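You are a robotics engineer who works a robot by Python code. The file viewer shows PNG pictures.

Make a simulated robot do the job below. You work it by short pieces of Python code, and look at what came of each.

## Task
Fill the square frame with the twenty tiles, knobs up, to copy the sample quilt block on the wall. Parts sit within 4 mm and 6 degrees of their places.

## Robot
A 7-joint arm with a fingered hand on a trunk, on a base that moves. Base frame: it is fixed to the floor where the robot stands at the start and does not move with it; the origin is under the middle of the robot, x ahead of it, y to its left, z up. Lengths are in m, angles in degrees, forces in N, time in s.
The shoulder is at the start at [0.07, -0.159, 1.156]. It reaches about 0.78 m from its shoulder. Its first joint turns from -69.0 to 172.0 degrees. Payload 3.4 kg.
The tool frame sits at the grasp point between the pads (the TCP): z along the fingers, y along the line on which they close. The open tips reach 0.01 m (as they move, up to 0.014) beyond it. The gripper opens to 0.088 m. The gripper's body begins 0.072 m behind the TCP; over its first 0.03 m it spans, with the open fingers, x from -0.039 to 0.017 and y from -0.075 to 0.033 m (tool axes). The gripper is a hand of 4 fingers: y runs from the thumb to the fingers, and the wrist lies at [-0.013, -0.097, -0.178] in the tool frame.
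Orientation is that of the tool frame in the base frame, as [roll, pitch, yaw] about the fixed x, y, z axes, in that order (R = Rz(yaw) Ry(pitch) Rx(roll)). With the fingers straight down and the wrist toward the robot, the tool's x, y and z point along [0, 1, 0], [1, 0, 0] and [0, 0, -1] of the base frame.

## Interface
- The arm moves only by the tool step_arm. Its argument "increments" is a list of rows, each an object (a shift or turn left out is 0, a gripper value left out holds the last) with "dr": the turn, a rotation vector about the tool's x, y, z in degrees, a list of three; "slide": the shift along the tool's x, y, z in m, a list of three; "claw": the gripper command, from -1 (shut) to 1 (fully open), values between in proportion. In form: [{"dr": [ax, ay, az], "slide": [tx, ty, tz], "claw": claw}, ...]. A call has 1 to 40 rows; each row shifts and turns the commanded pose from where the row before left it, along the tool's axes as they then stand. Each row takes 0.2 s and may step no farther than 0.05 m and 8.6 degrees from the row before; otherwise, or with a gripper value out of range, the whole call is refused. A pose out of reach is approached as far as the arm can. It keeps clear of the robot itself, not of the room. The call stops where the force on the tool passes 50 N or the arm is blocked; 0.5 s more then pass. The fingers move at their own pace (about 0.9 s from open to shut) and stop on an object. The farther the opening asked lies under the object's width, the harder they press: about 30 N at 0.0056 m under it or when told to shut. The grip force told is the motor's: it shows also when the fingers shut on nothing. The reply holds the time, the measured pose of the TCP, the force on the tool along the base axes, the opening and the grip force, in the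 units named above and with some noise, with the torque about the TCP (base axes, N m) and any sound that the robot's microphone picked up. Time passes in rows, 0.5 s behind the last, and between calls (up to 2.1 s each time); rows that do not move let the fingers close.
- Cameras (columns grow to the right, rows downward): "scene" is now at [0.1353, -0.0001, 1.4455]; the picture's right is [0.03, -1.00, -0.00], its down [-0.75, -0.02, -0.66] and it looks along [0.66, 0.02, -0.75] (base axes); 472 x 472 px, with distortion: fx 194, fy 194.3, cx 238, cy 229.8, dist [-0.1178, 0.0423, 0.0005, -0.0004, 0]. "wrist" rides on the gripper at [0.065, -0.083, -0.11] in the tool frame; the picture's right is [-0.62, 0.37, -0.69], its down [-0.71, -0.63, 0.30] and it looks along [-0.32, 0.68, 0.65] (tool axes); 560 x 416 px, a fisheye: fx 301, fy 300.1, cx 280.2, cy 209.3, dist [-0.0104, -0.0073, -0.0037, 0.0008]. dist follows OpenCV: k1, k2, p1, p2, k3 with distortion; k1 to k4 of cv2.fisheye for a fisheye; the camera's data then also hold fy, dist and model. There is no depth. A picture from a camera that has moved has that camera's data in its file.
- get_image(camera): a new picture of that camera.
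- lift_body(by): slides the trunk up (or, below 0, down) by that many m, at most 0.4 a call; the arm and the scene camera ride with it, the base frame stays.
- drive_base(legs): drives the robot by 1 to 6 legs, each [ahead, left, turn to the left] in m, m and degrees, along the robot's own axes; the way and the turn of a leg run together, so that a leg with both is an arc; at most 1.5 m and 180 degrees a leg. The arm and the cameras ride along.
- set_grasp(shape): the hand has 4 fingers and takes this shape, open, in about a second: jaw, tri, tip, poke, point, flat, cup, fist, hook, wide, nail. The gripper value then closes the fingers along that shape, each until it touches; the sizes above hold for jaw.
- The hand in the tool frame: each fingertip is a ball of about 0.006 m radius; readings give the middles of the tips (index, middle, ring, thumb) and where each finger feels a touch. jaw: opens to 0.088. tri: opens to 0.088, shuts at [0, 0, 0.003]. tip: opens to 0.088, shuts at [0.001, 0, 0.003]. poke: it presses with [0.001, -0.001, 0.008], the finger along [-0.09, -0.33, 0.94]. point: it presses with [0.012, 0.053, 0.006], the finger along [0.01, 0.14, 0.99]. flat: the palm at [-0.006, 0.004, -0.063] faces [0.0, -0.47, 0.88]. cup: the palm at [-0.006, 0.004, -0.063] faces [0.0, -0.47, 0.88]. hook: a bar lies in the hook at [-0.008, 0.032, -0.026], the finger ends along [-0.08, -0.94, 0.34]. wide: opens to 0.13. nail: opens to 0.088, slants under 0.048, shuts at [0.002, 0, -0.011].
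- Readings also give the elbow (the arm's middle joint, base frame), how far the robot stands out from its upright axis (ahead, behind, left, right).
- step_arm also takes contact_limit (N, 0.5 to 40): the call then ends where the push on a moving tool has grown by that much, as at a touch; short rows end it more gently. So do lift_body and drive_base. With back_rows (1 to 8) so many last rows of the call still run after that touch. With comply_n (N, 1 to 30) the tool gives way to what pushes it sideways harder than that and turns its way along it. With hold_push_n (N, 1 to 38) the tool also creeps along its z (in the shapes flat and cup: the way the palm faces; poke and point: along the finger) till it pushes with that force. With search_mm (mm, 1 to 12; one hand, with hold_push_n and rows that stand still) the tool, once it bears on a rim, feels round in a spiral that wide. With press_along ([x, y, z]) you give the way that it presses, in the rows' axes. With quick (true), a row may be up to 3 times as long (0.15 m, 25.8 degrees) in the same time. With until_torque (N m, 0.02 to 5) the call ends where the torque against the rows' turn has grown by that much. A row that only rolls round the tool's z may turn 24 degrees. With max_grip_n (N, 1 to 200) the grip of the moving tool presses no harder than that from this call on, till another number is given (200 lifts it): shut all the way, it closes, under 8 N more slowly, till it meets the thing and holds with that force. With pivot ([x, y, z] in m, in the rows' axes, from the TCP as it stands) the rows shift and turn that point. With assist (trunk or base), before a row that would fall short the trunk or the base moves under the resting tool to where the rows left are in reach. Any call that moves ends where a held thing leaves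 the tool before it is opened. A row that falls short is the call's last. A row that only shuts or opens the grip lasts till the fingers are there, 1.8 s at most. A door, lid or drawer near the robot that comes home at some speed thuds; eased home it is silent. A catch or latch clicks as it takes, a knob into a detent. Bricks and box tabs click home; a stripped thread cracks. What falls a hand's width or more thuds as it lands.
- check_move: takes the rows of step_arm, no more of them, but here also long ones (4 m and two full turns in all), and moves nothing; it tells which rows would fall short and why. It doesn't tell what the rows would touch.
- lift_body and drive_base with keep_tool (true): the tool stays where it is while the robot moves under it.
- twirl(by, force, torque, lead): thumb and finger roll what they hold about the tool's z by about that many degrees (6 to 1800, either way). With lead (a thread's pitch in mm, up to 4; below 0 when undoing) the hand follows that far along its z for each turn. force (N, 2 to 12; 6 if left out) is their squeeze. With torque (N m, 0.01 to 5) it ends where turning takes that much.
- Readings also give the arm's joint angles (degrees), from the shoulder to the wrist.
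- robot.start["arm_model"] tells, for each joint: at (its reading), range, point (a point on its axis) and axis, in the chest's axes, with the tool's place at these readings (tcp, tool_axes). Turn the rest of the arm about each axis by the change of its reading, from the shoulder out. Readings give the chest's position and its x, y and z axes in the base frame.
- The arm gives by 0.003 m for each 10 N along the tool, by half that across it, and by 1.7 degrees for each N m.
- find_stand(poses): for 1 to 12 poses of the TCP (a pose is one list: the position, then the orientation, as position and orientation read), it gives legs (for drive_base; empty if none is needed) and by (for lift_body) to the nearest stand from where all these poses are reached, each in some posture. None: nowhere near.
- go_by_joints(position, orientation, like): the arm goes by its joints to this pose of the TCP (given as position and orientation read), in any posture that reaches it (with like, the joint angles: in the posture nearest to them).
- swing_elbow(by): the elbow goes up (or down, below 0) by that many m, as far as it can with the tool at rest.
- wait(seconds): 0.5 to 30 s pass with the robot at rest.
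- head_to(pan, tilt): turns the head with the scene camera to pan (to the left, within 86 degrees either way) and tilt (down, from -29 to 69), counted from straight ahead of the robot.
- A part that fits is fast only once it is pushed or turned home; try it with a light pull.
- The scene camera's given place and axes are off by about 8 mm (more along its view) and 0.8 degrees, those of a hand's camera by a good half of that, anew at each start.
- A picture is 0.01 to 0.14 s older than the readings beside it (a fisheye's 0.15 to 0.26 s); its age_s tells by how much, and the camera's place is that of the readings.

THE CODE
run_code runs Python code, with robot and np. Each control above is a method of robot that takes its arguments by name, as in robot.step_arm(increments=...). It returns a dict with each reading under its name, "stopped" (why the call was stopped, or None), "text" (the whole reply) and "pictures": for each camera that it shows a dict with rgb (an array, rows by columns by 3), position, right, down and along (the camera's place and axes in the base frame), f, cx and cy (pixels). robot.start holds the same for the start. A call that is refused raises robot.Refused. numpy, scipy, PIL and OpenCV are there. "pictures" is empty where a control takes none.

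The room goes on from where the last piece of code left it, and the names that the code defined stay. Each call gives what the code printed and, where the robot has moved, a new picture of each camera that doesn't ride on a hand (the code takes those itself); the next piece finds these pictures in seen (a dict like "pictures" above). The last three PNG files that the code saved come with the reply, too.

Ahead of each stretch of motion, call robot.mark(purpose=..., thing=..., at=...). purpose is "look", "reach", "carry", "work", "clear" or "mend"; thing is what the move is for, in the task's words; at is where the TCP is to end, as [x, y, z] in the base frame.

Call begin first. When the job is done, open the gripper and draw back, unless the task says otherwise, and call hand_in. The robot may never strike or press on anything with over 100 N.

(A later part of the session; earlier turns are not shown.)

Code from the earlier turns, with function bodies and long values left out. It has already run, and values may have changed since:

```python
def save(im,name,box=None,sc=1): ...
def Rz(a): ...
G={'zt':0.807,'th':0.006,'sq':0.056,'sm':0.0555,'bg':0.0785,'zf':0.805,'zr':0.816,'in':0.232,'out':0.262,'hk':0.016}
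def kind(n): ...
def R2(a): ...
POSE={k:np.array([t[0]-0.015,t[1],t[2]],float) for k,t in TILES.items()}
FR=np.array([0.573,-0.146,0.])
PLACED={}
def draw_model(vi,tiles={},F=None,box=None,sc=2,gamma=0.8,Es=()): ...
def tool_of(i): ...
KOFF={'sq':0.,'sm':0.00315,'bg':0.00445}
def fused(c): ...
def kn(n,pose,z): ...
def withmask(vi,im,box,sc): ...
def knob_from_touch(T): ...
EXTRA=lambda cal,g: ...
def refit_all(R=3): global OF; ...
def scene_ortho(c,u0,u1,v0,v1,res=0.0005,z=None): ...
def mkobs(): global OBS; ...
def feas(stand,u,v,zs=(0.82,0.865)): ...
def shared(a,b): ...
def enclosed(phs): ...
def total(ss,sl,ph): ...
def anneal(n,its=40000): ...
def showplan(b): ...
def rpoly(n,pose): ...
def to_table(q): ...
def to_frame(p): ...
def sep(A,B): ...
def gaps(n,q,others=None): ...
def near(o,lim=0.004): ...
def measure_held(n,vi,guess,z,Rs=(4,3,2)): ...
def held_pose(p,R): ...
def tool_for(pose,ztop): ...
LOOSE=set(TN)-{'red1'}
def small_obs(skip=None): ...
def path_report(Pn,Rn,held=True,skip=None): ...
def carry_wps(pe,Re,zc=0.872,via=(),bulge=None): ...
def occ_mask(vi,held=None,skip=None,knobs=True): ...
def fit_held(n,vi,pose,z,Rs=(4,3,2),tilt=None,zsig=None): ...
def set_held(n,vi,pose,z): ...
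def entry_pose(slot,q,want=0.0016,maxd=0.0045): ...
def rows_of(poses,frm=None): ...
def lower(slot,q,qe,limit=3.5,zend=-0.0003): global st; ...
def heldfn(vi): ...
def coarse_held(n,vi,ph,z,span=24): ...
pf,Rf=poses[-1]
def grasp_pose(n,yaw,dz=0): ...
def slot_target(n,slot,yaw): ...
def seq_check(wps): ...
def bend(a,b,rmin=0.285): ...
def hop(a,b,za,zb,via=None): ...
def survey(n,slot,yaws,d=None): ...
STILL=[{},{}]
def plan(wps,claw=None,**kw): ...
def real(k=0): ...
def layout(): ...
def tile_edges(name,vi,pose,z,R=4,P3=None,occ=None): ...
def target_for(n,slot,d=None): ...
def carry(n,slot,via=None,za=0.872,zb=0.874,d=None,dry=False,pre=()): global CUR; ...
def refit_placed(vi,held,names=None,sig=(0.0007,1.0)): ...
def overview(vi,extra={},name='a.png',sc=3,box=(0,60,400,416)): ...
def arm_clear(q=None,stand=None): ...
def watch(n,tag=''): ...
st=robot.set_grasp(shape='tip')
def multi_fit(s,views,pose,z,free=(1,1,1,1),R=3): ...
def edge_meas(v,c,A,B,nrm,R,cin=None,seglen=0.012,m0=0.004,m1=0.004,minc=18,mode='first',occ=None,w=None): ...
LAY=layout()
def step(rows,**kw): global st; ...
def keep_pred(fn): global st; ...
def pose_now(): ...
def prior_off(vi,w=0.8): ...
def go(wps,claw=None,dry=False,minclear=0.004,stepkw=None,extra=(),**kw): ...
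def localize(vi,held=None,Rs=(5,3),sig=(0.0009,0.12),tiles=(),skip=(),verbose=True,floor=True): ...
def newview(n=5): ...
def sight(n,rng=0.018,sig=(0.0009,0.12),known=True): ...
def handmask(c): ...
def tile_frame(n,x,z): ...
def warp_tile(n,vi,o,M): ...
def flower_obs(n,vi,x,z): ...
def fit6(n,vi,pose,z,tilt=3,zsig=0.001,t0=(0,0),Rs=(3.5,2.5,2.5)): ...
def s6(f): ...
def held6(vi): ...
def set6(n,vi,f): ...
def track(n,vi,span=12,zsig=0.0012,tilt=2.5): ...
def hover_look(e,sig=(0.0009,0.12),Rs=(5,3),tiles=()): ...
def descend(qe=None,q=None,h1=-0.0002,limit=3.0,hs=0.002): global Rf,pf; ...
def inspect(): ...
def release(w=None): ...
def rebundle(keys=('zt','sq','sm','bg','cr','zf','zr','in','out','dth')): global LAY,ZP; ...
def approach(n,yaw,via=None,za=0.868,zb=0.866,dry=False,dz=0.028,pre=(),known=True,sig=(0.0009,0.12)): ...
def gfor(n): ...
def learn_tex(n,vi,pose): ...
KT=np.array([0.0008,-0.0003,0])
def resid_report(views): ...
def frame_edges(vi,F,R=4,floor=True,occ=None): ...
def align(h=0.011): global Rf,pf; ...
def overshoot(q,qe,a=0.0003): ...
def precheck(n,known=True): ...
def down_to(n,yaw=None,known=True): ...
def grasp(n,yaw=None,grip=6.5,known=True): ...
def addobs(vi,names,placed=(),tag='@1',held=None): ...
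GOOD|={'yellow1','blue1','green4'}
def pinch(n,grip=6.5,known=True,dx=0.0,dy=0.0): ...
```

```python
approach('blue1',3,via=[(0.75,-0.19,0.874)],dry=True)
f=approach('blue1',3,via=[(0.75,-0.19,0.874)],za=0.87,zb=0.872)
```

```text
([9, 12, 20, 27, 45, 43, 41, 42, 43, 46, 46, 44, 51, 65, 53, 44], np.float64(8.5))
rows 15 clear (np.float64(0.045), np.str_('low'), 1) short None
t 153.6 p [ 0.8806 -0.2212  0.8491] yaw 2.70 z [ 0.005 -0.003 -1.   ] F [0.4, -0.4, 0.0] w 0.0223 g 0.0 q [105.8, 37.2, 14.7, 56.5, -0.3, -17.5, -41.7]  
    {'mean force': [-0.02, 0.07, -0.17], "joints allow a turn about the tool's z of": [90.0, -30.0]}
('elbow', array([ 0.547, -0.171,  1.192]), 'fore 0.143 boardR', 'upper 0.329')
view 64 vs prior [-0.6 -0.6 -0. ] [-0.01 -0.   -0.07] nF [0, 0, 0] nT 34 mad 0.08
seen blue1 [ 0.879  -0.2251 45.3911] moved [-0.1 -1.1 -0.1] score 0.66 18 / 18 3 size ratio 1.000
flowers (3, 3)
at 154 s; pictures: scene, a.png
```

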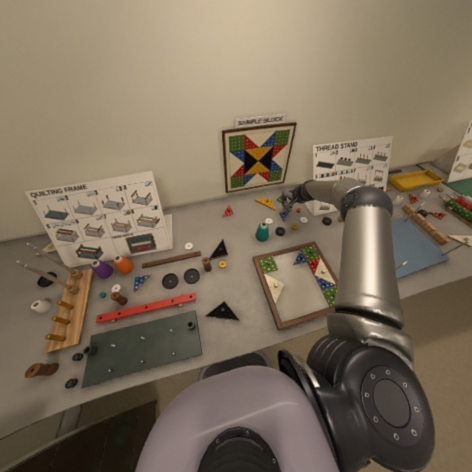

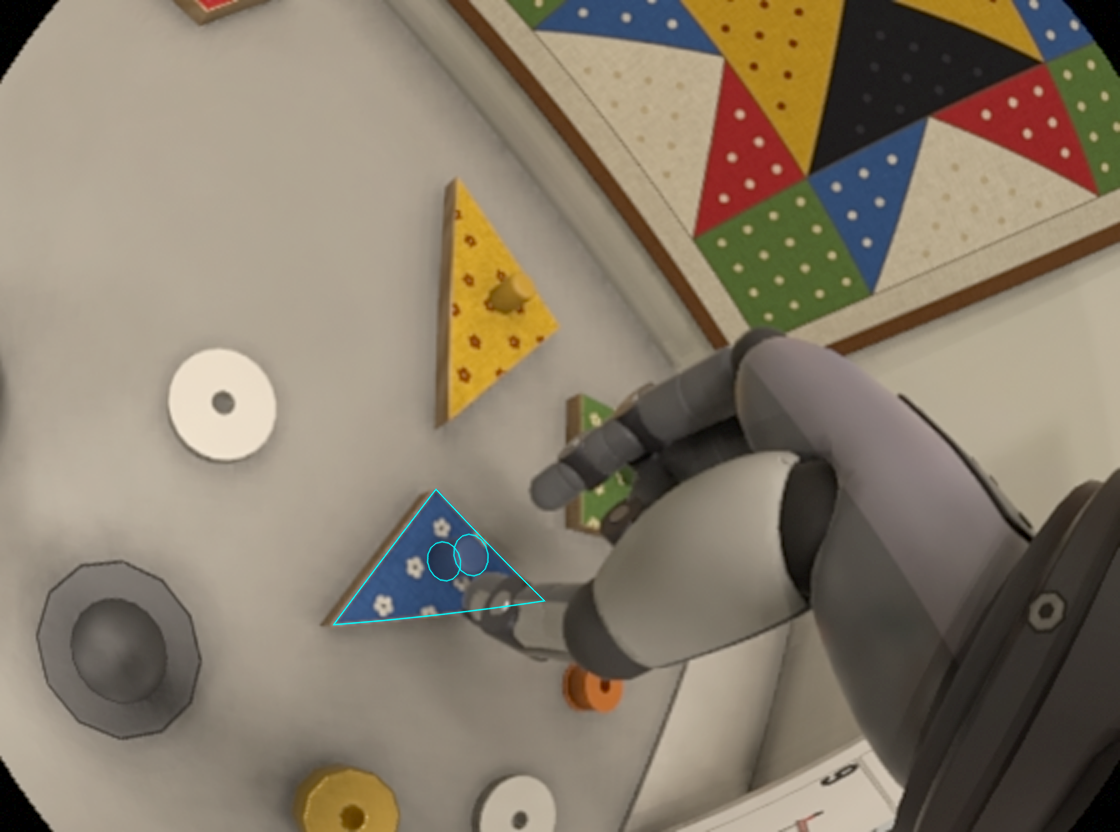

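```python
ok=grasp('blue1');print(ok)
if ok: carry('blue1','blue_L',via=[(0.74,-0.19,0.878)],za=0.876,zb=0.876,dry=True)
```

```text
t 155.1 p [ 0.8816 -0.2223  0.8223] yaw 2.80 z [ 0.004 -0.002 -1.   ] F [0.6, 0.4, 0.5] w 0.0223 g 0.0 q [99.2, 37.0, 18.8, 51.6, 0.4, -17.5, -43.7]  
    {'mean force': [-0.19, -0.08, -0.47], "joints allow a turn about the tool's z of": [80.0, -20.0]}
view 65 vs prior [0.7 1.3 0.6] [ 0.06 -0.07  0.02] nF [0, 0, 0] nT 36 mad 0.09
pre-pinch knob in tool [-2.2 -1.8  4. ] by the earlier fit [-2.1 -1.5  3.8] dz -0.1 tilt [0. 0.] sd [0.3 0.  0. ] edges 19/19 flowers 3 rms 0.11
t 157.1 p [ 0.8821 -0.2233  0.8221] yaw 2.80 z [ 0.004 -0.002 -1.   ] F [-0.3, 0.2, 0.1] w 0.0036 g 6.8 q [98.7, 37.0, 19.1, 50.8, 0.5, -17.9, -43.9]  
    {'mean force': [0.01, -0.09, 0.11], 'touch': [[0.001, 0.0047, 0.004], None, None, [0.0002, -0.0068, 0.0026]], "joints allow a turn about the tool's z of": [80.0, -20.0]}
view 66 vs prior [-0.1  0.  -0.3] [ 0.01  0.01 -0.03] nF [0, 0, 0] nT 36 mad 0.09
tile moved [ 0.8  0.4 -1.6] knob in tool [-0.2 -0.5  3.5] dz -0.4 tilt [0.2 0.3] sd [0.6 1.  0.6] edges 14/14 flowers 3 rms 0.07 tips [[0.9, 7.8, 3.5], [-0.2, -11.2, 3.3]]
True
target [  0.0387   0.0769 -45.0704] {'wL': 0.71, 'green_TL': 0.55, 'cream_L': 0.25} entry [-0.9 -2.6  0. ] {'wL': 3.35, 'green_TL': 1.48, 'cream_L': 1.47}
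([24, 23, 31, 51, 40, 37, 37, 37, 38, 35, 30, 26, 22, 20, 23, 22, 11], np.float64(7.6))
rows 16 clear (np.float64(0.049), np.str_('teal'), 20) short None
at 157 s; pictures: scene, b.png
```

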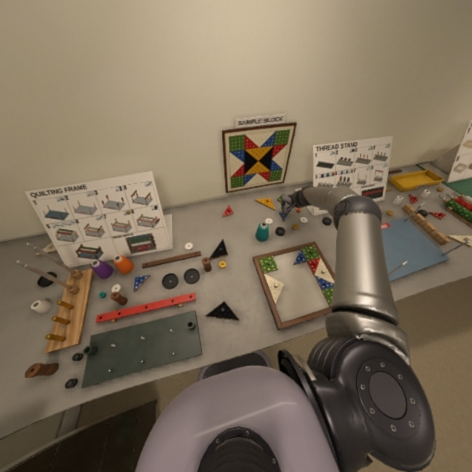

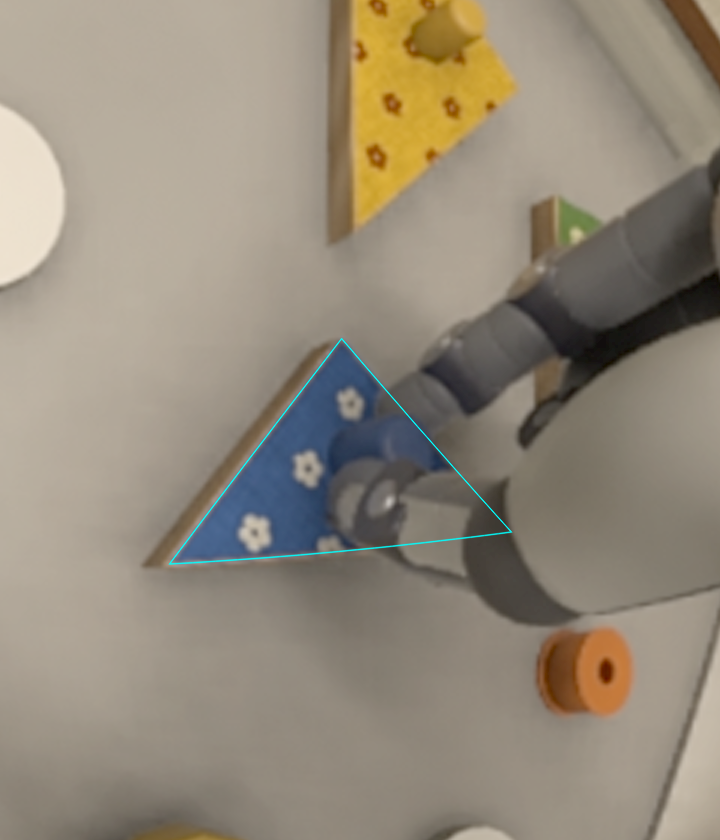

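```python
f=carry('blue1','blue_L',via=[(0.74,-0.19,0.878)],za=0.876,zb=0.876);print(arm_clear())
```

```text
target [  0.0387   0.0769 -45.0704] {'wL': 0.71, 'green_TL': 0.55, 'cream_L': 0.25} entry [-0.9 -2.6  0. ] {'wL': 3.35, 'green_TL': 1.48, 'cream_L': 1.47}
t 162.0 p [ 0.6139 -0.0764  0.8504] yaw -86.40 z [-0.006 -0.011 -1.   ] F [-0.1, 0.0, 0.0] w 0.0027 g 3.3 q [131.2, -3.9, 4.3, 127.6, 96.8, 38.7, -6.0]  
    {'mean force': [0.12, -0.1, -0.06], 'touch': [[0.0018, 0.0055, 0.0041], None, None, [0.0004, -0.0073, 0.0031]], "joints allow a turn about the tool's z of": [270.0, -280.0]}
view 67 vs prior [ 0.1 -1.4  1.8] [-0.03 -0.    0.16] nF [8, 0, 32] nT 78 mad 0.08
in hand: shift [1.2 0.4 1.3] tilt change [-0.4 -1.4] dz -0.3 tilt [-0.6 -1.4] sd [0.7 0.8 1.5] edges 14/14 flowers 3 rms 0.07 height 15.2
refit {'blue_T': ([-0.1, 0.0, -0.0], 14, 14), 'green_TL': ([0.0, 0.0, -0.0], 34, 34), 'cream_L': ([0.5, 0.1, -0.0], 28, 30)}
target [  0.0388   0.0769 -45.144 ] {'wL': 0.8, 'green_TL': 0.46, 'cream_L': 0.1} entry [-1.  -2.9  0. ] {'wL': 3.72, 'green_TL': 1.47, 'cream_L': 1.46}
('elbow', array([0.548, 0.014, 1.318]), 'fore 0.182 spools', 'upper 0.389')
at 162 s; pictures: scene, a.png
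```

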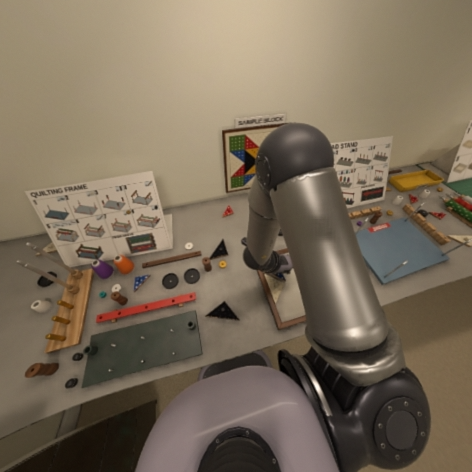

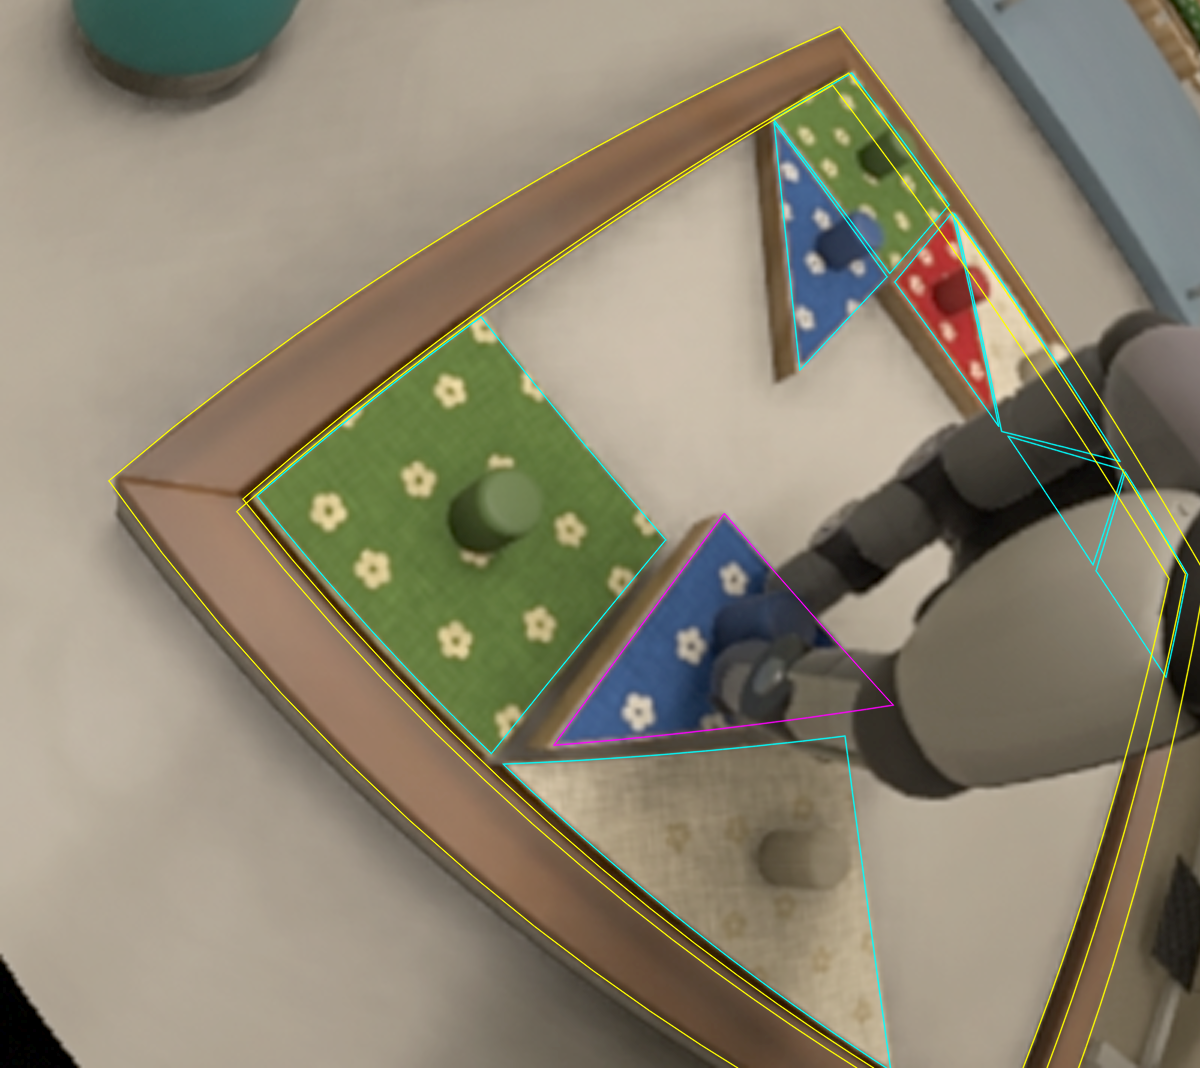

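```python
KT[:]=[-0.0013,-0.0008,0]
f=descend(q=overshoot(CUR['q'],CUR['qe']))
```

```text
t 164.7 p [ 0.6152 -0.0731  0.8358] yaw -88.21 z [-0.032  0.006 -0.999] F [0.5, 0.0, 1.1] w 0.0043 g 4.7 q [127.8, -2.3, 4.9, 124.2, 99.6, 39.4, -8.3] STOP stopped in row 11: the force on the tool changed by as much as was asked; the commanded pose now lies on the row's line, as far along as the tool got
    {'mean force': [0.02, -0.16, 2.46], 'touch': [[0.0007, 0.0049, 0.004], None, None, [-0.0004, -0.0067, 0.0034]], "joints allow a turn about the tool's z of": [260.0, -290.0], 'stopped in row 11': "the force on the tool changed by as much as was asked; the commanded pose now lies on the row's line, as far along as the tool got"}
view 68 vs prior [ 1.  -2.3 -0.6] [ 0.14 -0.05 -0.  ] nF [8, 0, 33] nT 62 mad 0.08
in hand: shift [-0.7 -0.4  1.7] tilt change [-0.8 -1.2] dz 0.2 tilt [-0.3 -1.2] sd [0.7 0.8 1.5] edges 14/14 flowers 3 rms 0.11 height -0.2
tool err [ 0.8 -1.5 -0.1] corner heights [ 0.3  0.  -0.8] ERR [ 0.34 -1.57  1.46] {'wL': 1.91, 'green_TL': -0.27, 'cream_L': 0.46}
at 165 s; pictures: scene, b.png
```

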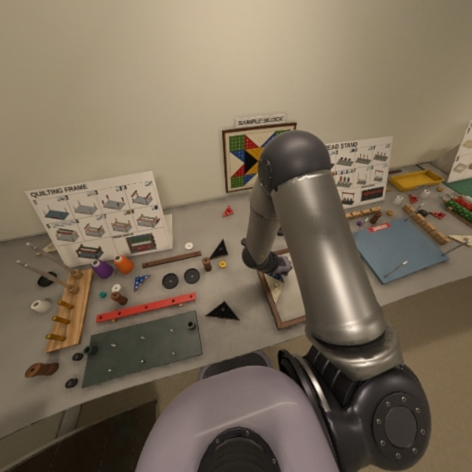

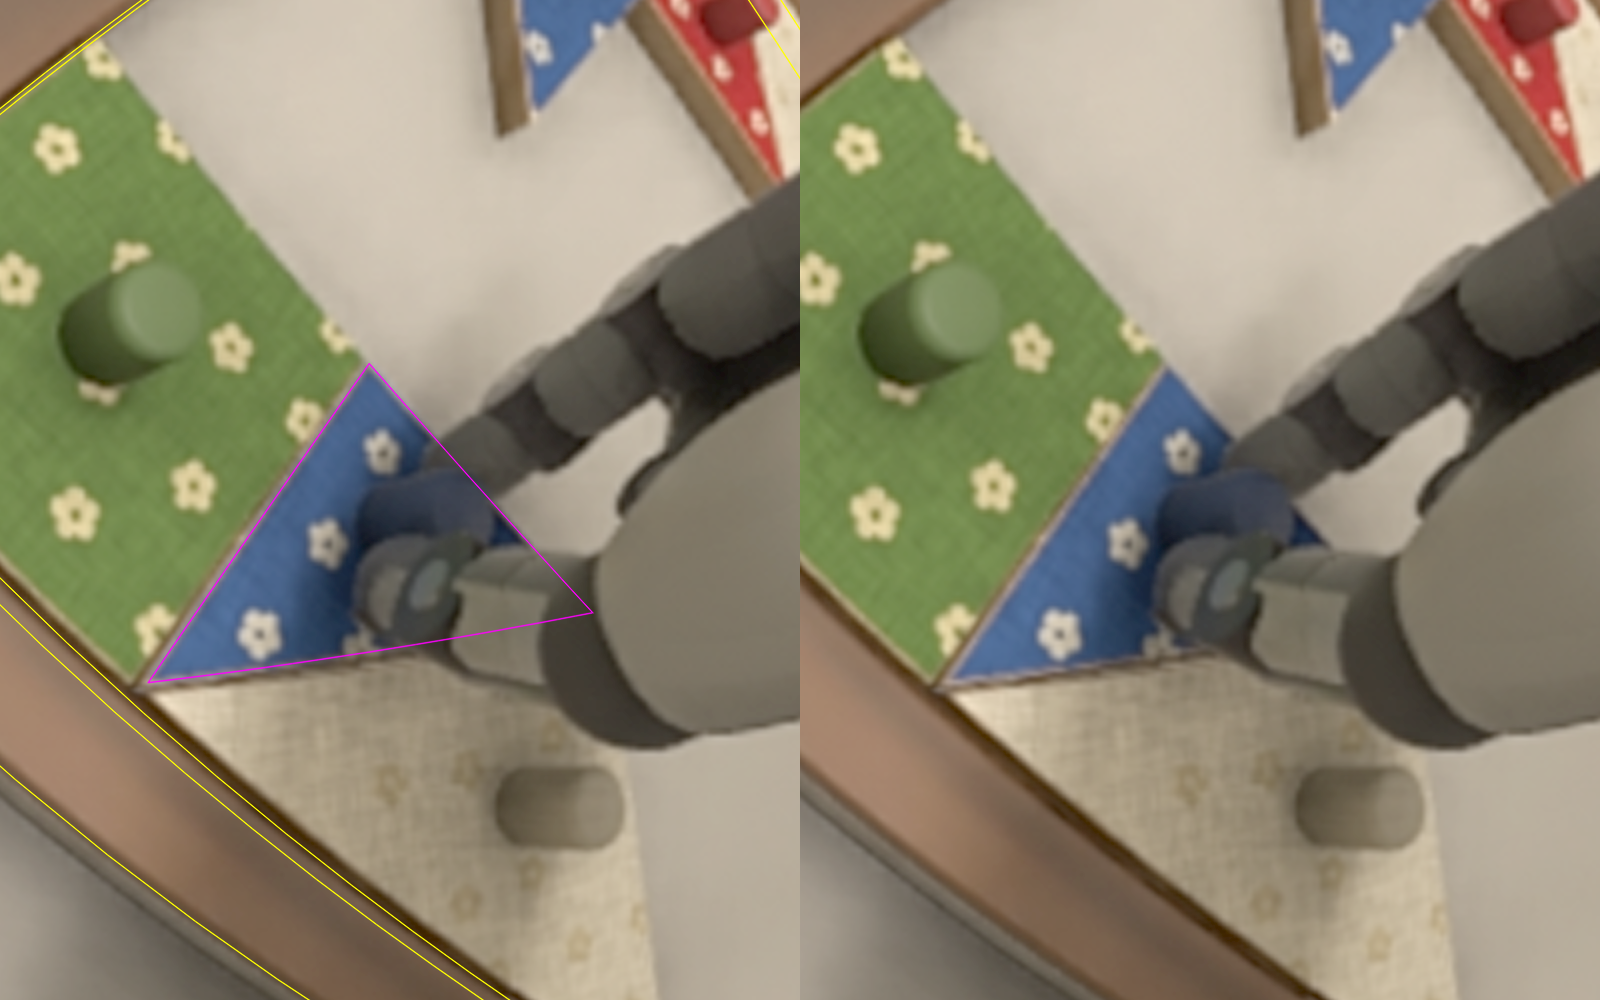

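```python
def nudge(dx,dy,dz=0,dyaw=0,limit=2.5):
    global pf,Rf
    p0,R0_=pose_now();pf=p0+np.r_[R2(FR[2])@[dx,dy],dz];Rf=Rz(dyaw)@R0_
    rows=rows_of([(p0+(pf-p0)*[0.5,0.5,1],Rz(dyaw/2)@R0_),(pf,Rf)]);step(rows+STILL,contact_limit=limit);return inspect()
f=nudge(-0.0003,0.0014,0.0004,-0.8)
```

```text
t 165.7 p [ 0.6144 -0.0726  0.8371] yaw -89.22 z [-0.033  0.008 -0.999] F [0.0, -2.0, 0.4] w 0.0052 g 3.1 q [127.8, -2.0, 5.3, 123.8, 100.8, 40.2, -8.8]  
    {'mean force': [-0.09, -1.56, 0.5], 'touch': [[0.0013, 0.0059, 0.0035], None, None, [0.001, -0.0058, 0.0033]], "joints allow a turn about the tool's z of": [260.0, -290.0]}
view 69 vs prior [ 0.  -0.2 -0.5] [ 0.04 -0.03  0.28] nF [8, 0, 34] nT 63 mad 0.09
in hand: shift [ 0.2 -0.3 -0.5] tilt change [-0.   0.8] dz 0.3 tilt [-0.4 -0.3] sd [0.7 0.8 1.5] edges 14/14 flowers 3 rms 0.11 height 0.3
tool err [-0.1 -0.  -0.3] corner heights [0.5 0.2 0.2] ERR [ 0.01 -0.49  0.35] {'wL': 1.18, 'green_TL': 0.42, 'cream_L': 0.22}
at 166 s; pictures: scene, b.png
```

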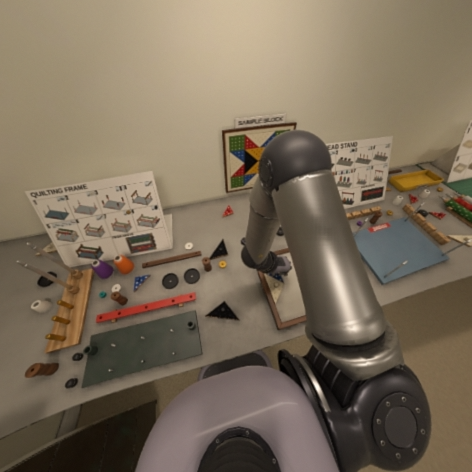

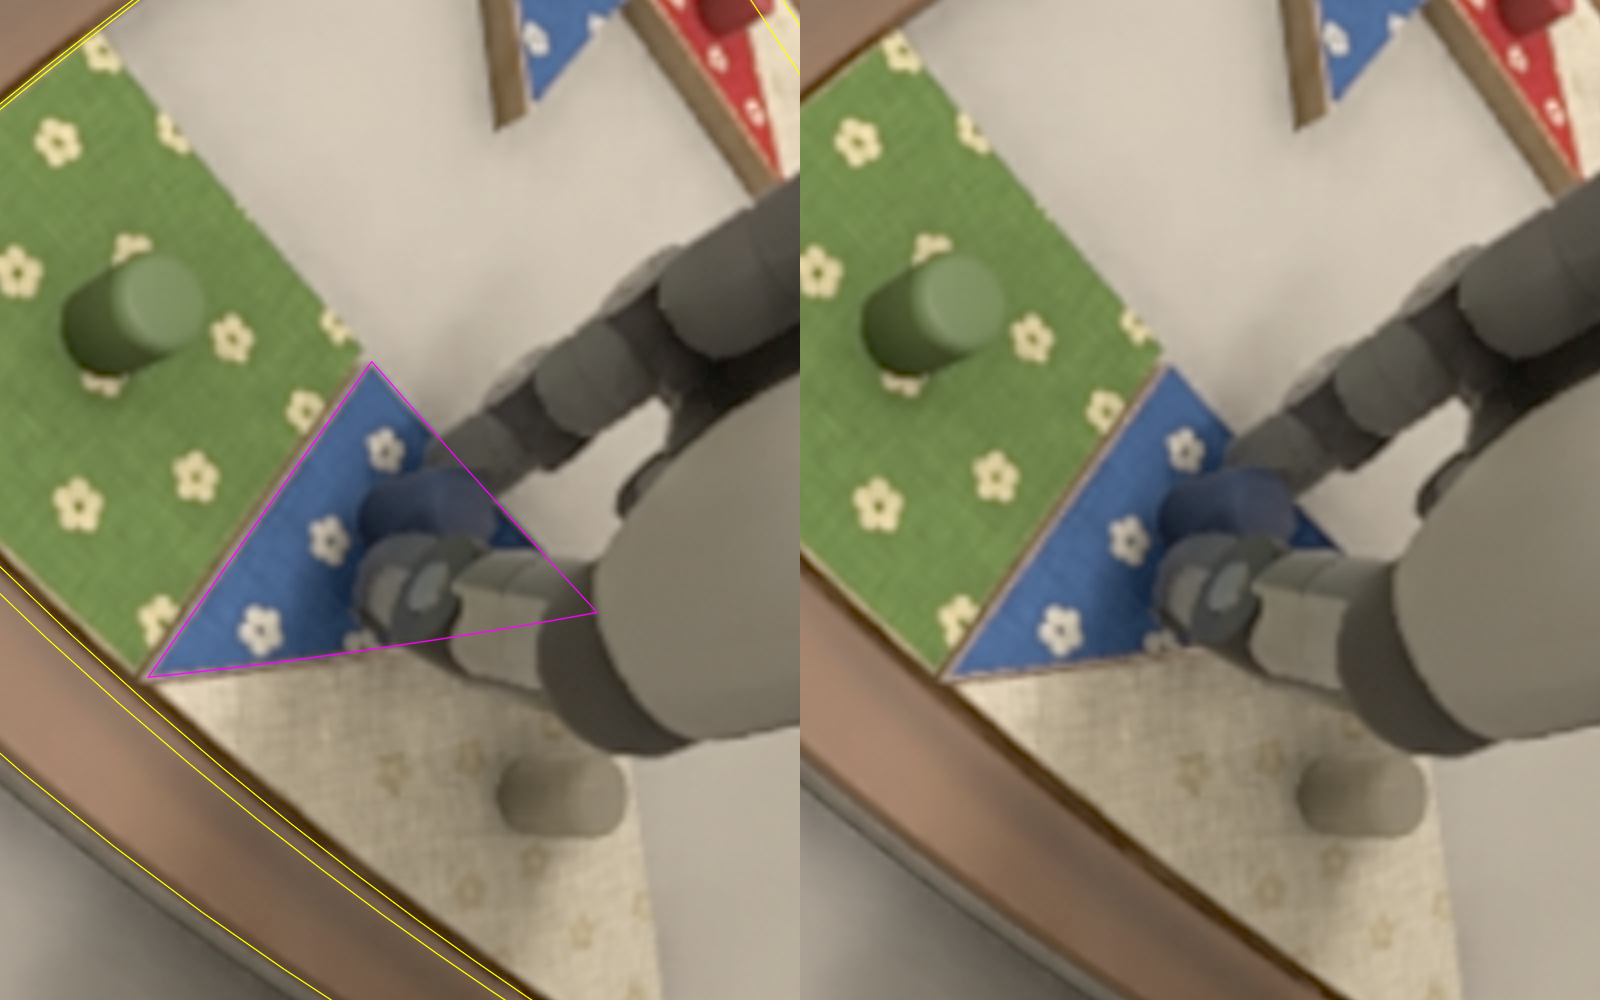

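```python
f=release()
print({k:v.round(4) for k,v in PLACED.items()})
survey('black1','black_R',[-135,-120,-105,-90,-75])
survey('black1','black_L',[-90,-60,-30,0,30])
survey('black2','black_R',[-15,0,15,30,45,60])
survey('black2','black_L',[-135,-120,-105,-90])
```

```text
t 167.2 p [ 0.6158 -0.0712  0.8342] yaw -89.32 z [-0.033  0.01  -0.999] F [-0.9, -0.1, -0.9] w 0.0235 g 0.1 q [127.7, -2.0, 5.3, 123.8, 100.8, 40.1, -8.6]  
    {'mean force': [-0.19, -0.64, 0.28], "joints allow a turn about the tool's z of": [260.0, -290.0]}
view 70 vs prior [ 0.3  0.6 -0.1] [ 0.08 -0.06 -0.06] nF [7, 0, 32] nT 68 mad 0.07
released ERR [ 0.12 -0.53  0.27] 18 / 18 flat? dz -0.3 tilt [-0.5 -0.5] sd [0.7 0.6 0.5] edges 18/18 flowers 3 rms 0.08 {'wL': 1.24, 'green_TL': 0.34, 'cream_L': 0.38} refit {'blue_T': ([-0.0, 0.0, 0.0], 15, 15), 'green_TL': ([0.3, -0.0, 0.2], 26, 26), 'cream_L': ([-0.3, 0.0, -0.0], 19, 25)}
{'red_R': array([ 0.0381, -0.0768, 45.4394]), 'green_TR': array([ 0.0863, -0.0865,  0.2908]), 'green_BR': array([-0.0866, -0.0859, -0.0262]), 'cream_R': array([ 0.0004, -0.0955, 90.3269]), 'blue_R': array([ -0.0392,  -0.0774, 133.7079]), 'blue_T': array([   0.0771,   -0.0394, -136.2608]), 'green_TL': array([0.0861, 0.0853, 0.1539]), 'cream_L': array([  0.0002,   0.0946, -90.3149]), 'blue_L': array([  0.0389,   0.0763, -44.8771])}
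black1 black_R turn 111
   -135 (np.float64(0.048), np.str_('spools')) (6, np.float64(0.12), np.float64(0.395)) (6, np.float64(0.165), np.float64(0.261)) None
   -120 (np.float64(0.054), np.str_('spools')) None (9, np.float64(0.174), np.float64(0.273)) None
   -105 (np.float64(0.052), np.str_('low')) None (13, np.float64(0.189), np.float64(0.291)) None
   -90 (np.float64(0.048), np.str_('low')) None (18, np.float64(0.198), np.float64(0.313)) None
   -75 (np.float64(0.046), np.str_('low')) None (24, np.float64(0.207), np.float64(0.335)) None
black1 black_L turn -69
   -90 (np.float64(0.048), np.str_('low')) None (34, np.float64(0.223), np.float64(0.376)) None
   -60 (np.float64(0.049), np.str_('low')) None (25, np.float64(0.175), np.float64(0.34)) None
   -30 (np.float64(0.06), np.str_('low')) None (15, np.float64(0.154), np.float64(0.296)) None
   0 (np.float64(0.064), np.str_('low')) (3, np.float64(0.155), np.float64(0.244)) (5, np.float64(0.142), np.float64(0.255)) row 3, 4, 6, 7 (row 3: joint 4 at its end (1 is at the shoulder); short by 0.016 m and 4.0 degrees; another po
   30 (np.float64(0.053), np.str_('low')) (1, np.float64(0.179), np.float64(0.234)) None row 3, 4, 6, 7, 8, 9 (row 3: joint 4 at its end (1 is at the shoulder); short by 0.035 m and 8.0 degrees; the 
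black2 black_R turn -137
   -15 (np.float64(0.026), np.str_('spools')) (33, np.float64(0.093), np.float64(0.404)) (36, np.float64(0.229), np.float64(0.383)) None
   0 (np.float64(0.034), np.str_('spools')) (32, np.float64(0.101), np.float64(0.398)) (31, np.float64(0.195), np.float64(0.362)) None
   15 (np.float64(0.041), np.str_('spools')) (34, np.float64(0.112), np.float64(0.399)) (25, np.float64(0.175), np.float64(0.339)) None
   30 (np.float64(0.051), np.str_('low')) (41, np.float64(0.123), np.float64(0.408)) (19, np.float64(0.163), np.float64(0.317)) None
   45 (np.float64(0.045), np.str_('low')) (34, np.float64(0.11), np.float64(0.423)) (14, np.float64(0.159), np.float64(0.295)) None
   60 (np.float64(0.042), np.str_('low')) (32, np.float64(0.094), np.float64(0.442)) (10, np.float64(0.15), np.float64(0.276)) None
black2 black_L turn 43
   -135 (np.float64(0.038), np.str_('spools')) (13, np.float64(0.096), np.float64(0.562)) (12, np.float64(0.153), np.float64(0.285)) None
   -120 (np.float64(0.039), np.str_('spools')) (14, np.float64(0.101), np.float64(0.547)) (7, np.float64(0.149), np.float64(0.264)) None
   -105 (np.float64(0.035), np.str_('spools')) (14, np.float64(0.1), np.float64(0.528)) (3, np.float64(0.137), np.float64(0.247)) row 7 (row 7: joint 4 at its end (1 is at the shoulder); short by 0.013 m and 1.0 degrees; another posture of 
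   -90 (np.float64(0.027), np.str_('spools')) (14, np.float64(0.092), np.float64(0.506)) (1, np.float64(0.129), np.float64(0.235)) row 7, 8 (row 7: joint 4 at its end (1 is at the shoulder); short by 0.031 m and 3.0 degrees; another posture
at 167 s; pictures: scene, a.png
```

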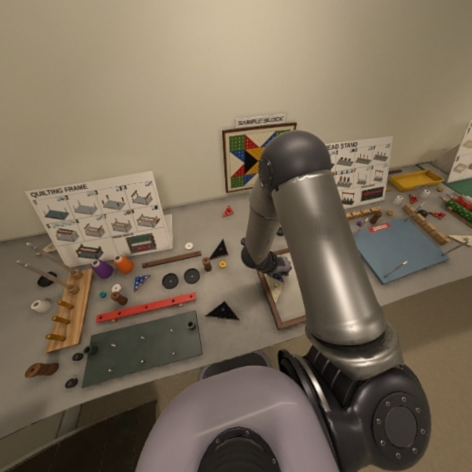

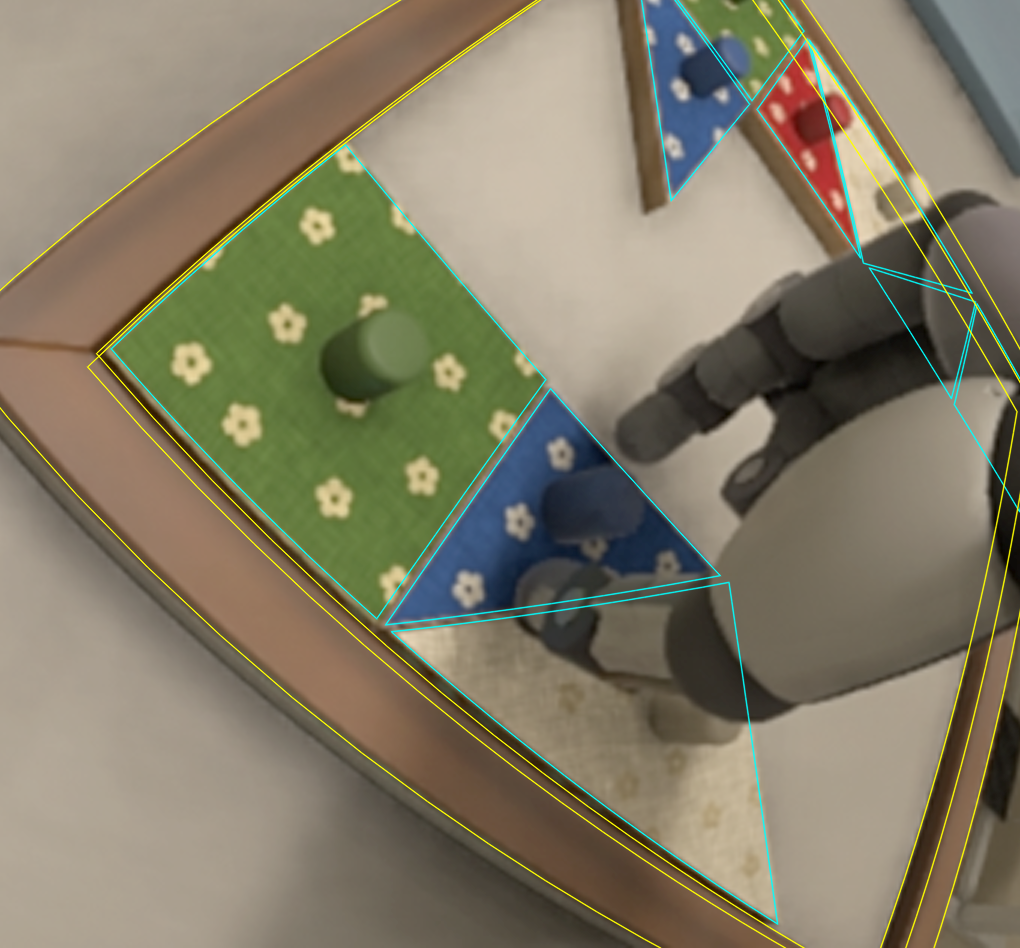

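```python
approach('black1',-92,dry=True)
f=approach('black1',-92)
```

```text
([15, 13, 19, 23, 32, 41, 61, 88, 103, 86, 81], np.float64(12.1))
rows 10 clear (np.float64(0.061), np.str_('low'), 12) short None
t 169.8 p [0.5489 0.1343 0.8488] yaw -91.60 z [-0.002 -0.002 -1.   ] F [-0.6, 0.1, -0.1] w 0.0235 g 0.0 q [119.5, -12.1, 43.2, 116.9, 115.5, 67.9, 11.6]  
    {'mean force': [-0.06, 0.38, -0.04], "joints allow a turn about the tool's z of": [210.0, -50.0]}
('elbow', array([0.564, 0.071, 1.271]), 'fore 0.137 low', 'upper 0.374')
view 71 vs prior [ 0.1  0.4 -0. ] [-0.03  0.09  0.12] nF [1, 1, 6] nT 8 mad 0.13
seen black1 [  0.5456   0.134  -21.262 ] moved [-0.3 -0.7  0.1] score 0.81 39 / 39 3 size ratio 1.000
flowers (5, 5)
at 170 s; pictures: scene, a.png
```

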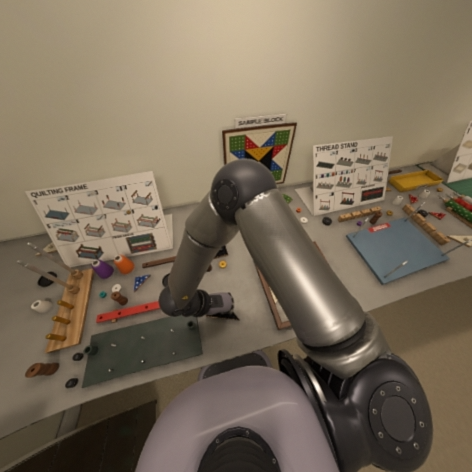

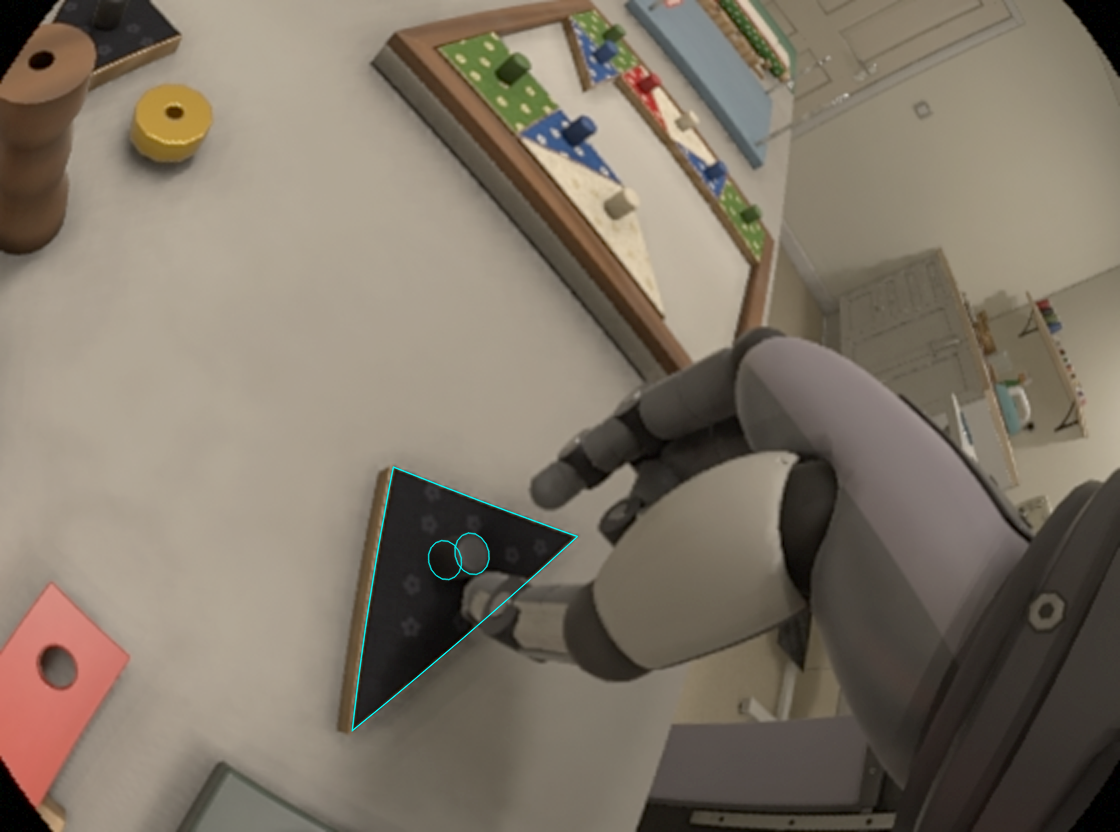

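```python
def grasp(n,yaw=None,grip=6.5,known=True):
    k,k0,f=down_to(n,yaw,known);kx=0.6*k[0]+0.4*k0[0]-KT[0]
    if abs(k[0]-k0[0])>0.0012 or abs(kx)>0.003 or abs(k[1])>0.0035: print('CHECK FIRST');return False
    return pinch(n,grip,known,dx=kx if kx>0.0006 else (kx+0.0003 if kx<-0.001 else 0))
ok=grasp('black1');print(ok)
if ok: carry('black1','black_R',za=0.876,zb=0.876,dry=True)
```

```text
t 171.2 p [0.5489 0.1317 0.8223] yaw -92.30 z [ 0.005 -0.005 -1.   ] F [0.2, -0.3, -0.6] w 0.0235 g 0.1 q [112.9, -11.7, 41.7, 114.3, 110.4, 69.0, 15.1]  
    {'mean force': [0.59, 0.25, -0.28], "joints allow a turn about the tool's z of": [210.0, -50.0]}
view 72 vs prior [-0.1 -0.3  0.5] [-0.04  0.02 -0.  ] nF [2, 1, 0] nT 0 mad 0.04
pre-pinch knob in tool [-1.8 -0.9  3.2] by the earlier fit [-1.  -1.   3.6] dz 0.3 tilt [-0.  0.] sd [0.2 0.  0. ] edges 26/26 flowers 2 rms 0.07
t 172.9 p [0.5488 0.1317 0.8223] yaw -92.30 z [ 0.003 -0.005 -1.   ] F [0.3, -0.1, -0.2] w 0.0088 g 6.4 q [112.9, -11.7, 41.7, 114.3, 110.4, 69.0, 15.1]  
    {'mean force': [0.25, 0.08, -0.01], 'touch': [[0.0009, 0.0051, 0.003], None, None, [0.0, -0.0055, 0.0018]], "joints allow a turn about the tool's z of": [210.0, -50.0]}
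view 73 vs prior [ 0.3 -0.1 -0.3] [ 0.02 -0.02  0.03] nF [2, 1, 0] nT 0 mad 0.04
tile moved [ 0.1 -1.1  3.7] knob in tool [-1.1 -0.2  2.3] dz 0.5 tilt [0.9 0.5] sd [0.2 0.4 0.4] edges 29/29 flowers 2 rms 0.10 tips [[1.0, 8.7, 2.9], [0.1, -10.4, 2.8]]
True
target [ 0.     -0.0388 90.    ] {'red_R': 0.85, 'green_TR': 2.39, 'green_BR': 2.79, 'cream_R': 0.95, 'blue_R': 1.17, 'blue_T': 2.52} entry [-0.   0.7  0. ] {'red_R': 1.58, 'green_TR': 2.39, 'green_BR': 2.79, 'cream_R': 1.68, 'blue_R': 1.9, 'blue_T': 2.54}
([39, 39, 39, 51, 71, 49, 36, 34, 26, 20, 20, 21, 20, 25, 26, 20, 20, 16, 12], np.float64(12.1))
rows 18 clear (np.float64(0.047), np.str_('teal'), 3) short None
at 173 s; pictures: scene, b.png
```

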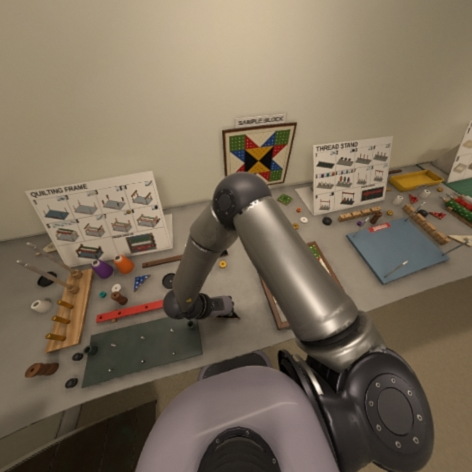

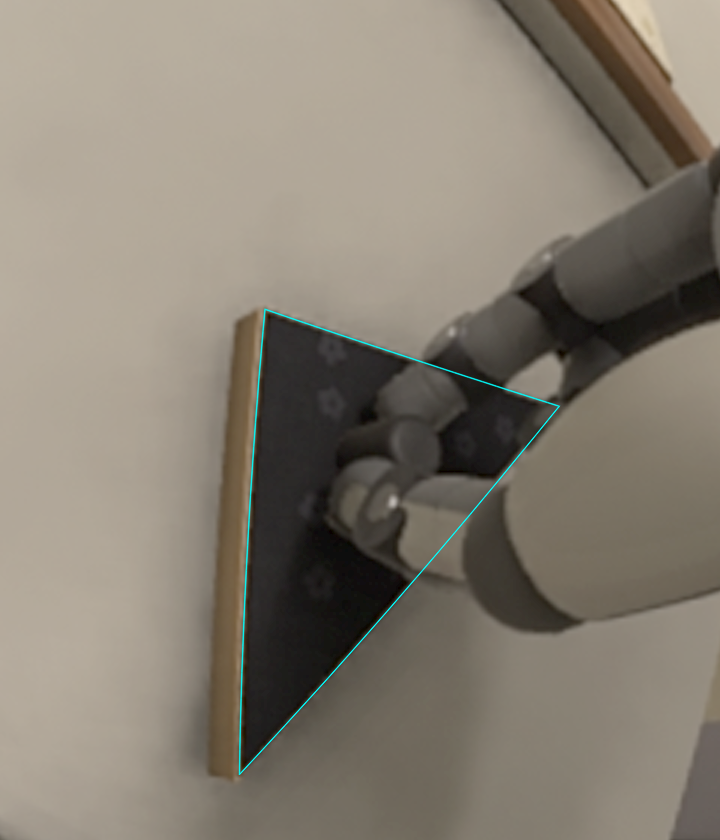

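```python
LAY['black_R'][1]=-0.0392
for s in ('green_BL','red_L'): LAY[s][1]-=0.0006
for s in ('red_T','blue_B','black_L'): LAY[s][1]-=0.0006
for s in ('cream_T','cream_B','yellow_T','yellow_B'): LAY[s][1]-=0.0005
f=carry('black1','black_R',za=0.876,zb=0.876);print(arm_clear())
```

```text
target [ 0.     -0.0392 90.    ] {'red_R': 0.45, 'green_TR': 2.39, 'green_BR': 2.79, 'cream_R': 0.55, 'blue_R': 0.77, 'blue_T': 2.51} entry [-0.   1.1  0. ] {'red_R': 1.56, 'green_TR': 2.4, 'green_BR': 2.77, 'cream_R': 1.66, 'blue_R': 1.88, 'blue_T': 2.55}
t 177.1 p [ 0.5735 -0.178   0.8473] yaw 14.88 z [ 0.02   0.021 -1.   ] F [-0.7, 0.3, -0.6] w 0.009 g 6.5 q [159.6, 49.8, -44.0, 129.5, -68.3, 23.3, -8.8]  
    {'mean force': [0.38, -0.03, -0.41], 'touch': [[0.0013, 0.0056, 0.0034], None, None, [0.0012, -0.006, 0.0018]], "joints allow a turn about the tool's z of": [300.0, 0.0]}
view 74 vs prior [-0.5  0.2 -1.2] [ 0.22  0.03 -0.07] nF [5, 0, 30] nT 117 mad 0.16
in hand: shift [ 0.3  0.6 -1.4] tilt change [1.9 2.4] dz 0.3 tilt [2.2 2.3] sd [0.2 0.3 0.2] edges 29/29 flowers 3 rms 0.12 height 12.2
refit {'green_BR': ([0.1, 0.1, -0.0], 5, 5), 'cream_R': ([-0.5, 0.0, -0.2], 20, 20), 'blue_R': ([0.3, 0.2, 0.0], 9, 9), 'blue_T': ([0.1, 0.4, -0.3], 6, 6), 'green_TL': ([0.4, 0.5, -0.1], 19, 19), 'cream_L': ([-0.1, 0.1, -0.1], 42, 42), 'blue_L': ([0.5, 0.3, -0.2], 20, 20)}
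target [ 0.     -0.0392 90.    ] {'red_R': 0.45, 'green_TR': 2.39, 'green_BR': 2.67, 'cream_R': 0.55, 'blue_R': 0.61, 'blue_T': 2.51} entry [-0.   1.1  0. ] {'red_R': 1.56, 'green_TR': 2.4, 'green_BR': 2.65, 'cream_R': 1.66, 'blue_R': 1.72, 'blue_T': 2.56}
('elbow', array([ 0.397, -0.233,  1.304]), 'fore 0.204 rodsR', 'upper 0.383')
at 177 s; pictures: scene, a.png
```

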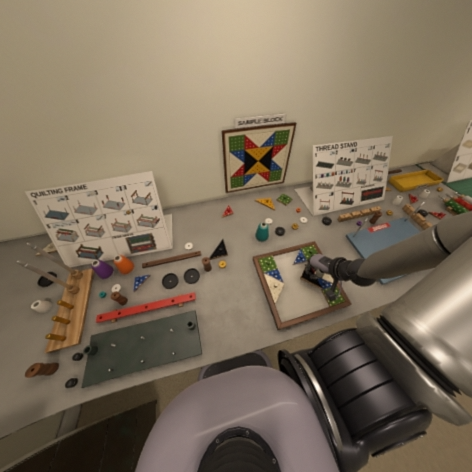

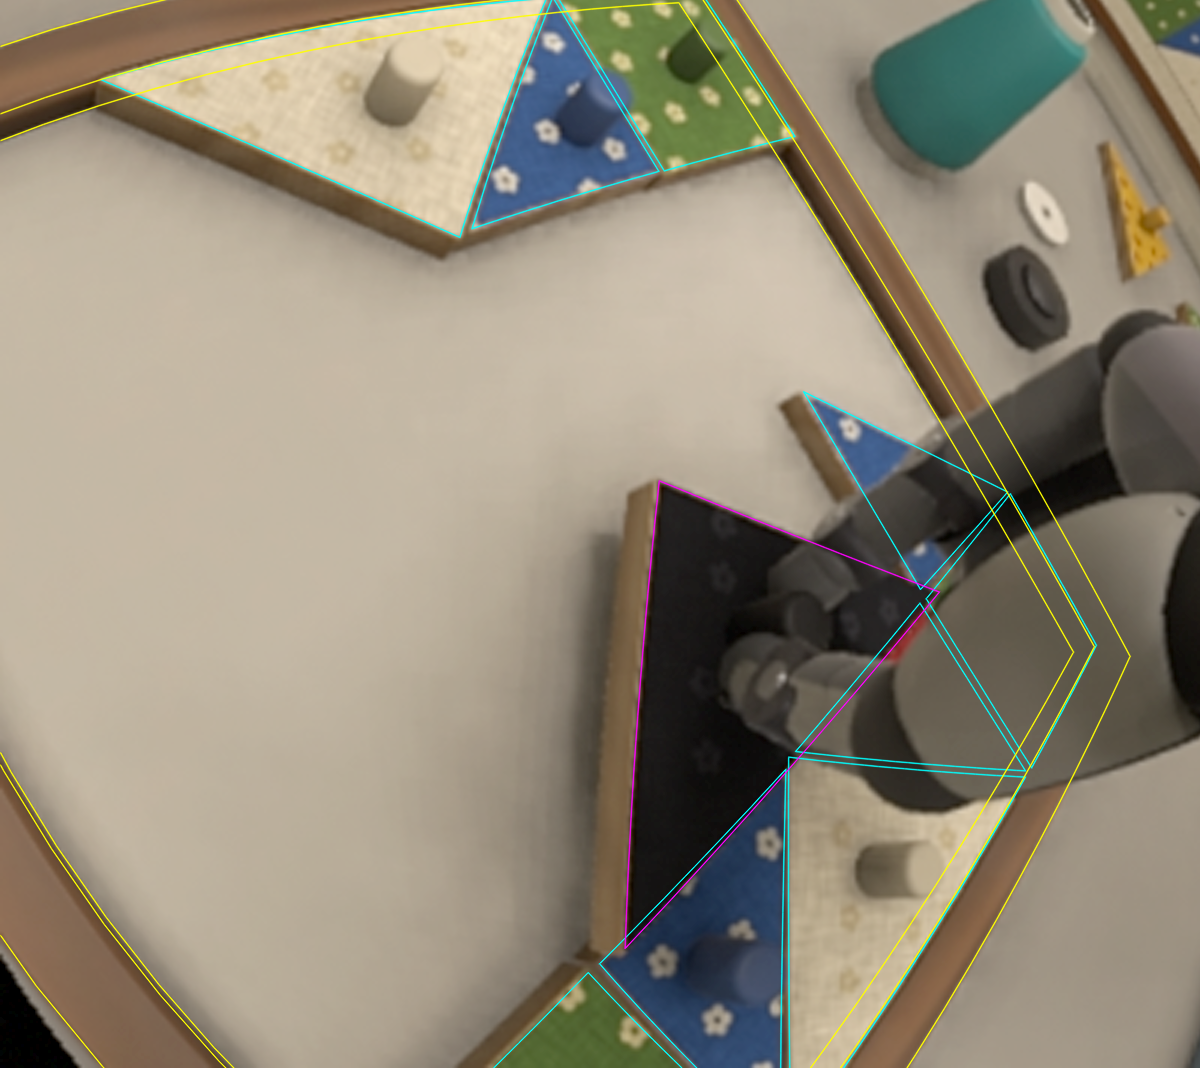

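```python
CUR['qe']=CUR['q']+[-0.0003,0.0022,0]
f=descend()
```

```text
t 179.5 p [ 0.5736 -0.1817  0.8342] yaw 16.58 z [ 0.055 -0.015 -0.998] F [-0.3, -0.4, 0.9] w 0.008 g 6.2 q [152.2, 49.0, -41.6, 128.7, -65.4, 30.4, -13.5]  
    {'mean force': [-0.4, 0.06, 0.87], 'touch': [[0.0007, 0.0052, 0.0034], None, None, [0.0007, -0.0056, 0.0023]], "joints allow a turn about the tool's z of": [360.0, -220.0]}
view 75 vs prior [-0.2 -0.3  0. ] [ 0.05  0.02 -0.01] nF [4, 0, 30] nT 119 mad 0.09
in hand: shift [-0.5  0.4 -1.7] tilt change [0.2 0. ] dz 0.2 tilt [0.2 0.1] sd [0.2 0.3 0.2] edges 30/30 flowers 3 rms 0.08 height 0.1
tool err [-0.3 -0.3  0.1] corner heights [ 0.2  0.1 -0.1] ERR [-0.76  0.15 -1.5 ] {'red_R': -0.84, 'green_TR': 3.66, 'green_BR': 1.69, 'cream_R': 0.68, 'blue_R': 1.99}
at 179 s; pictures: scene, b.png
```

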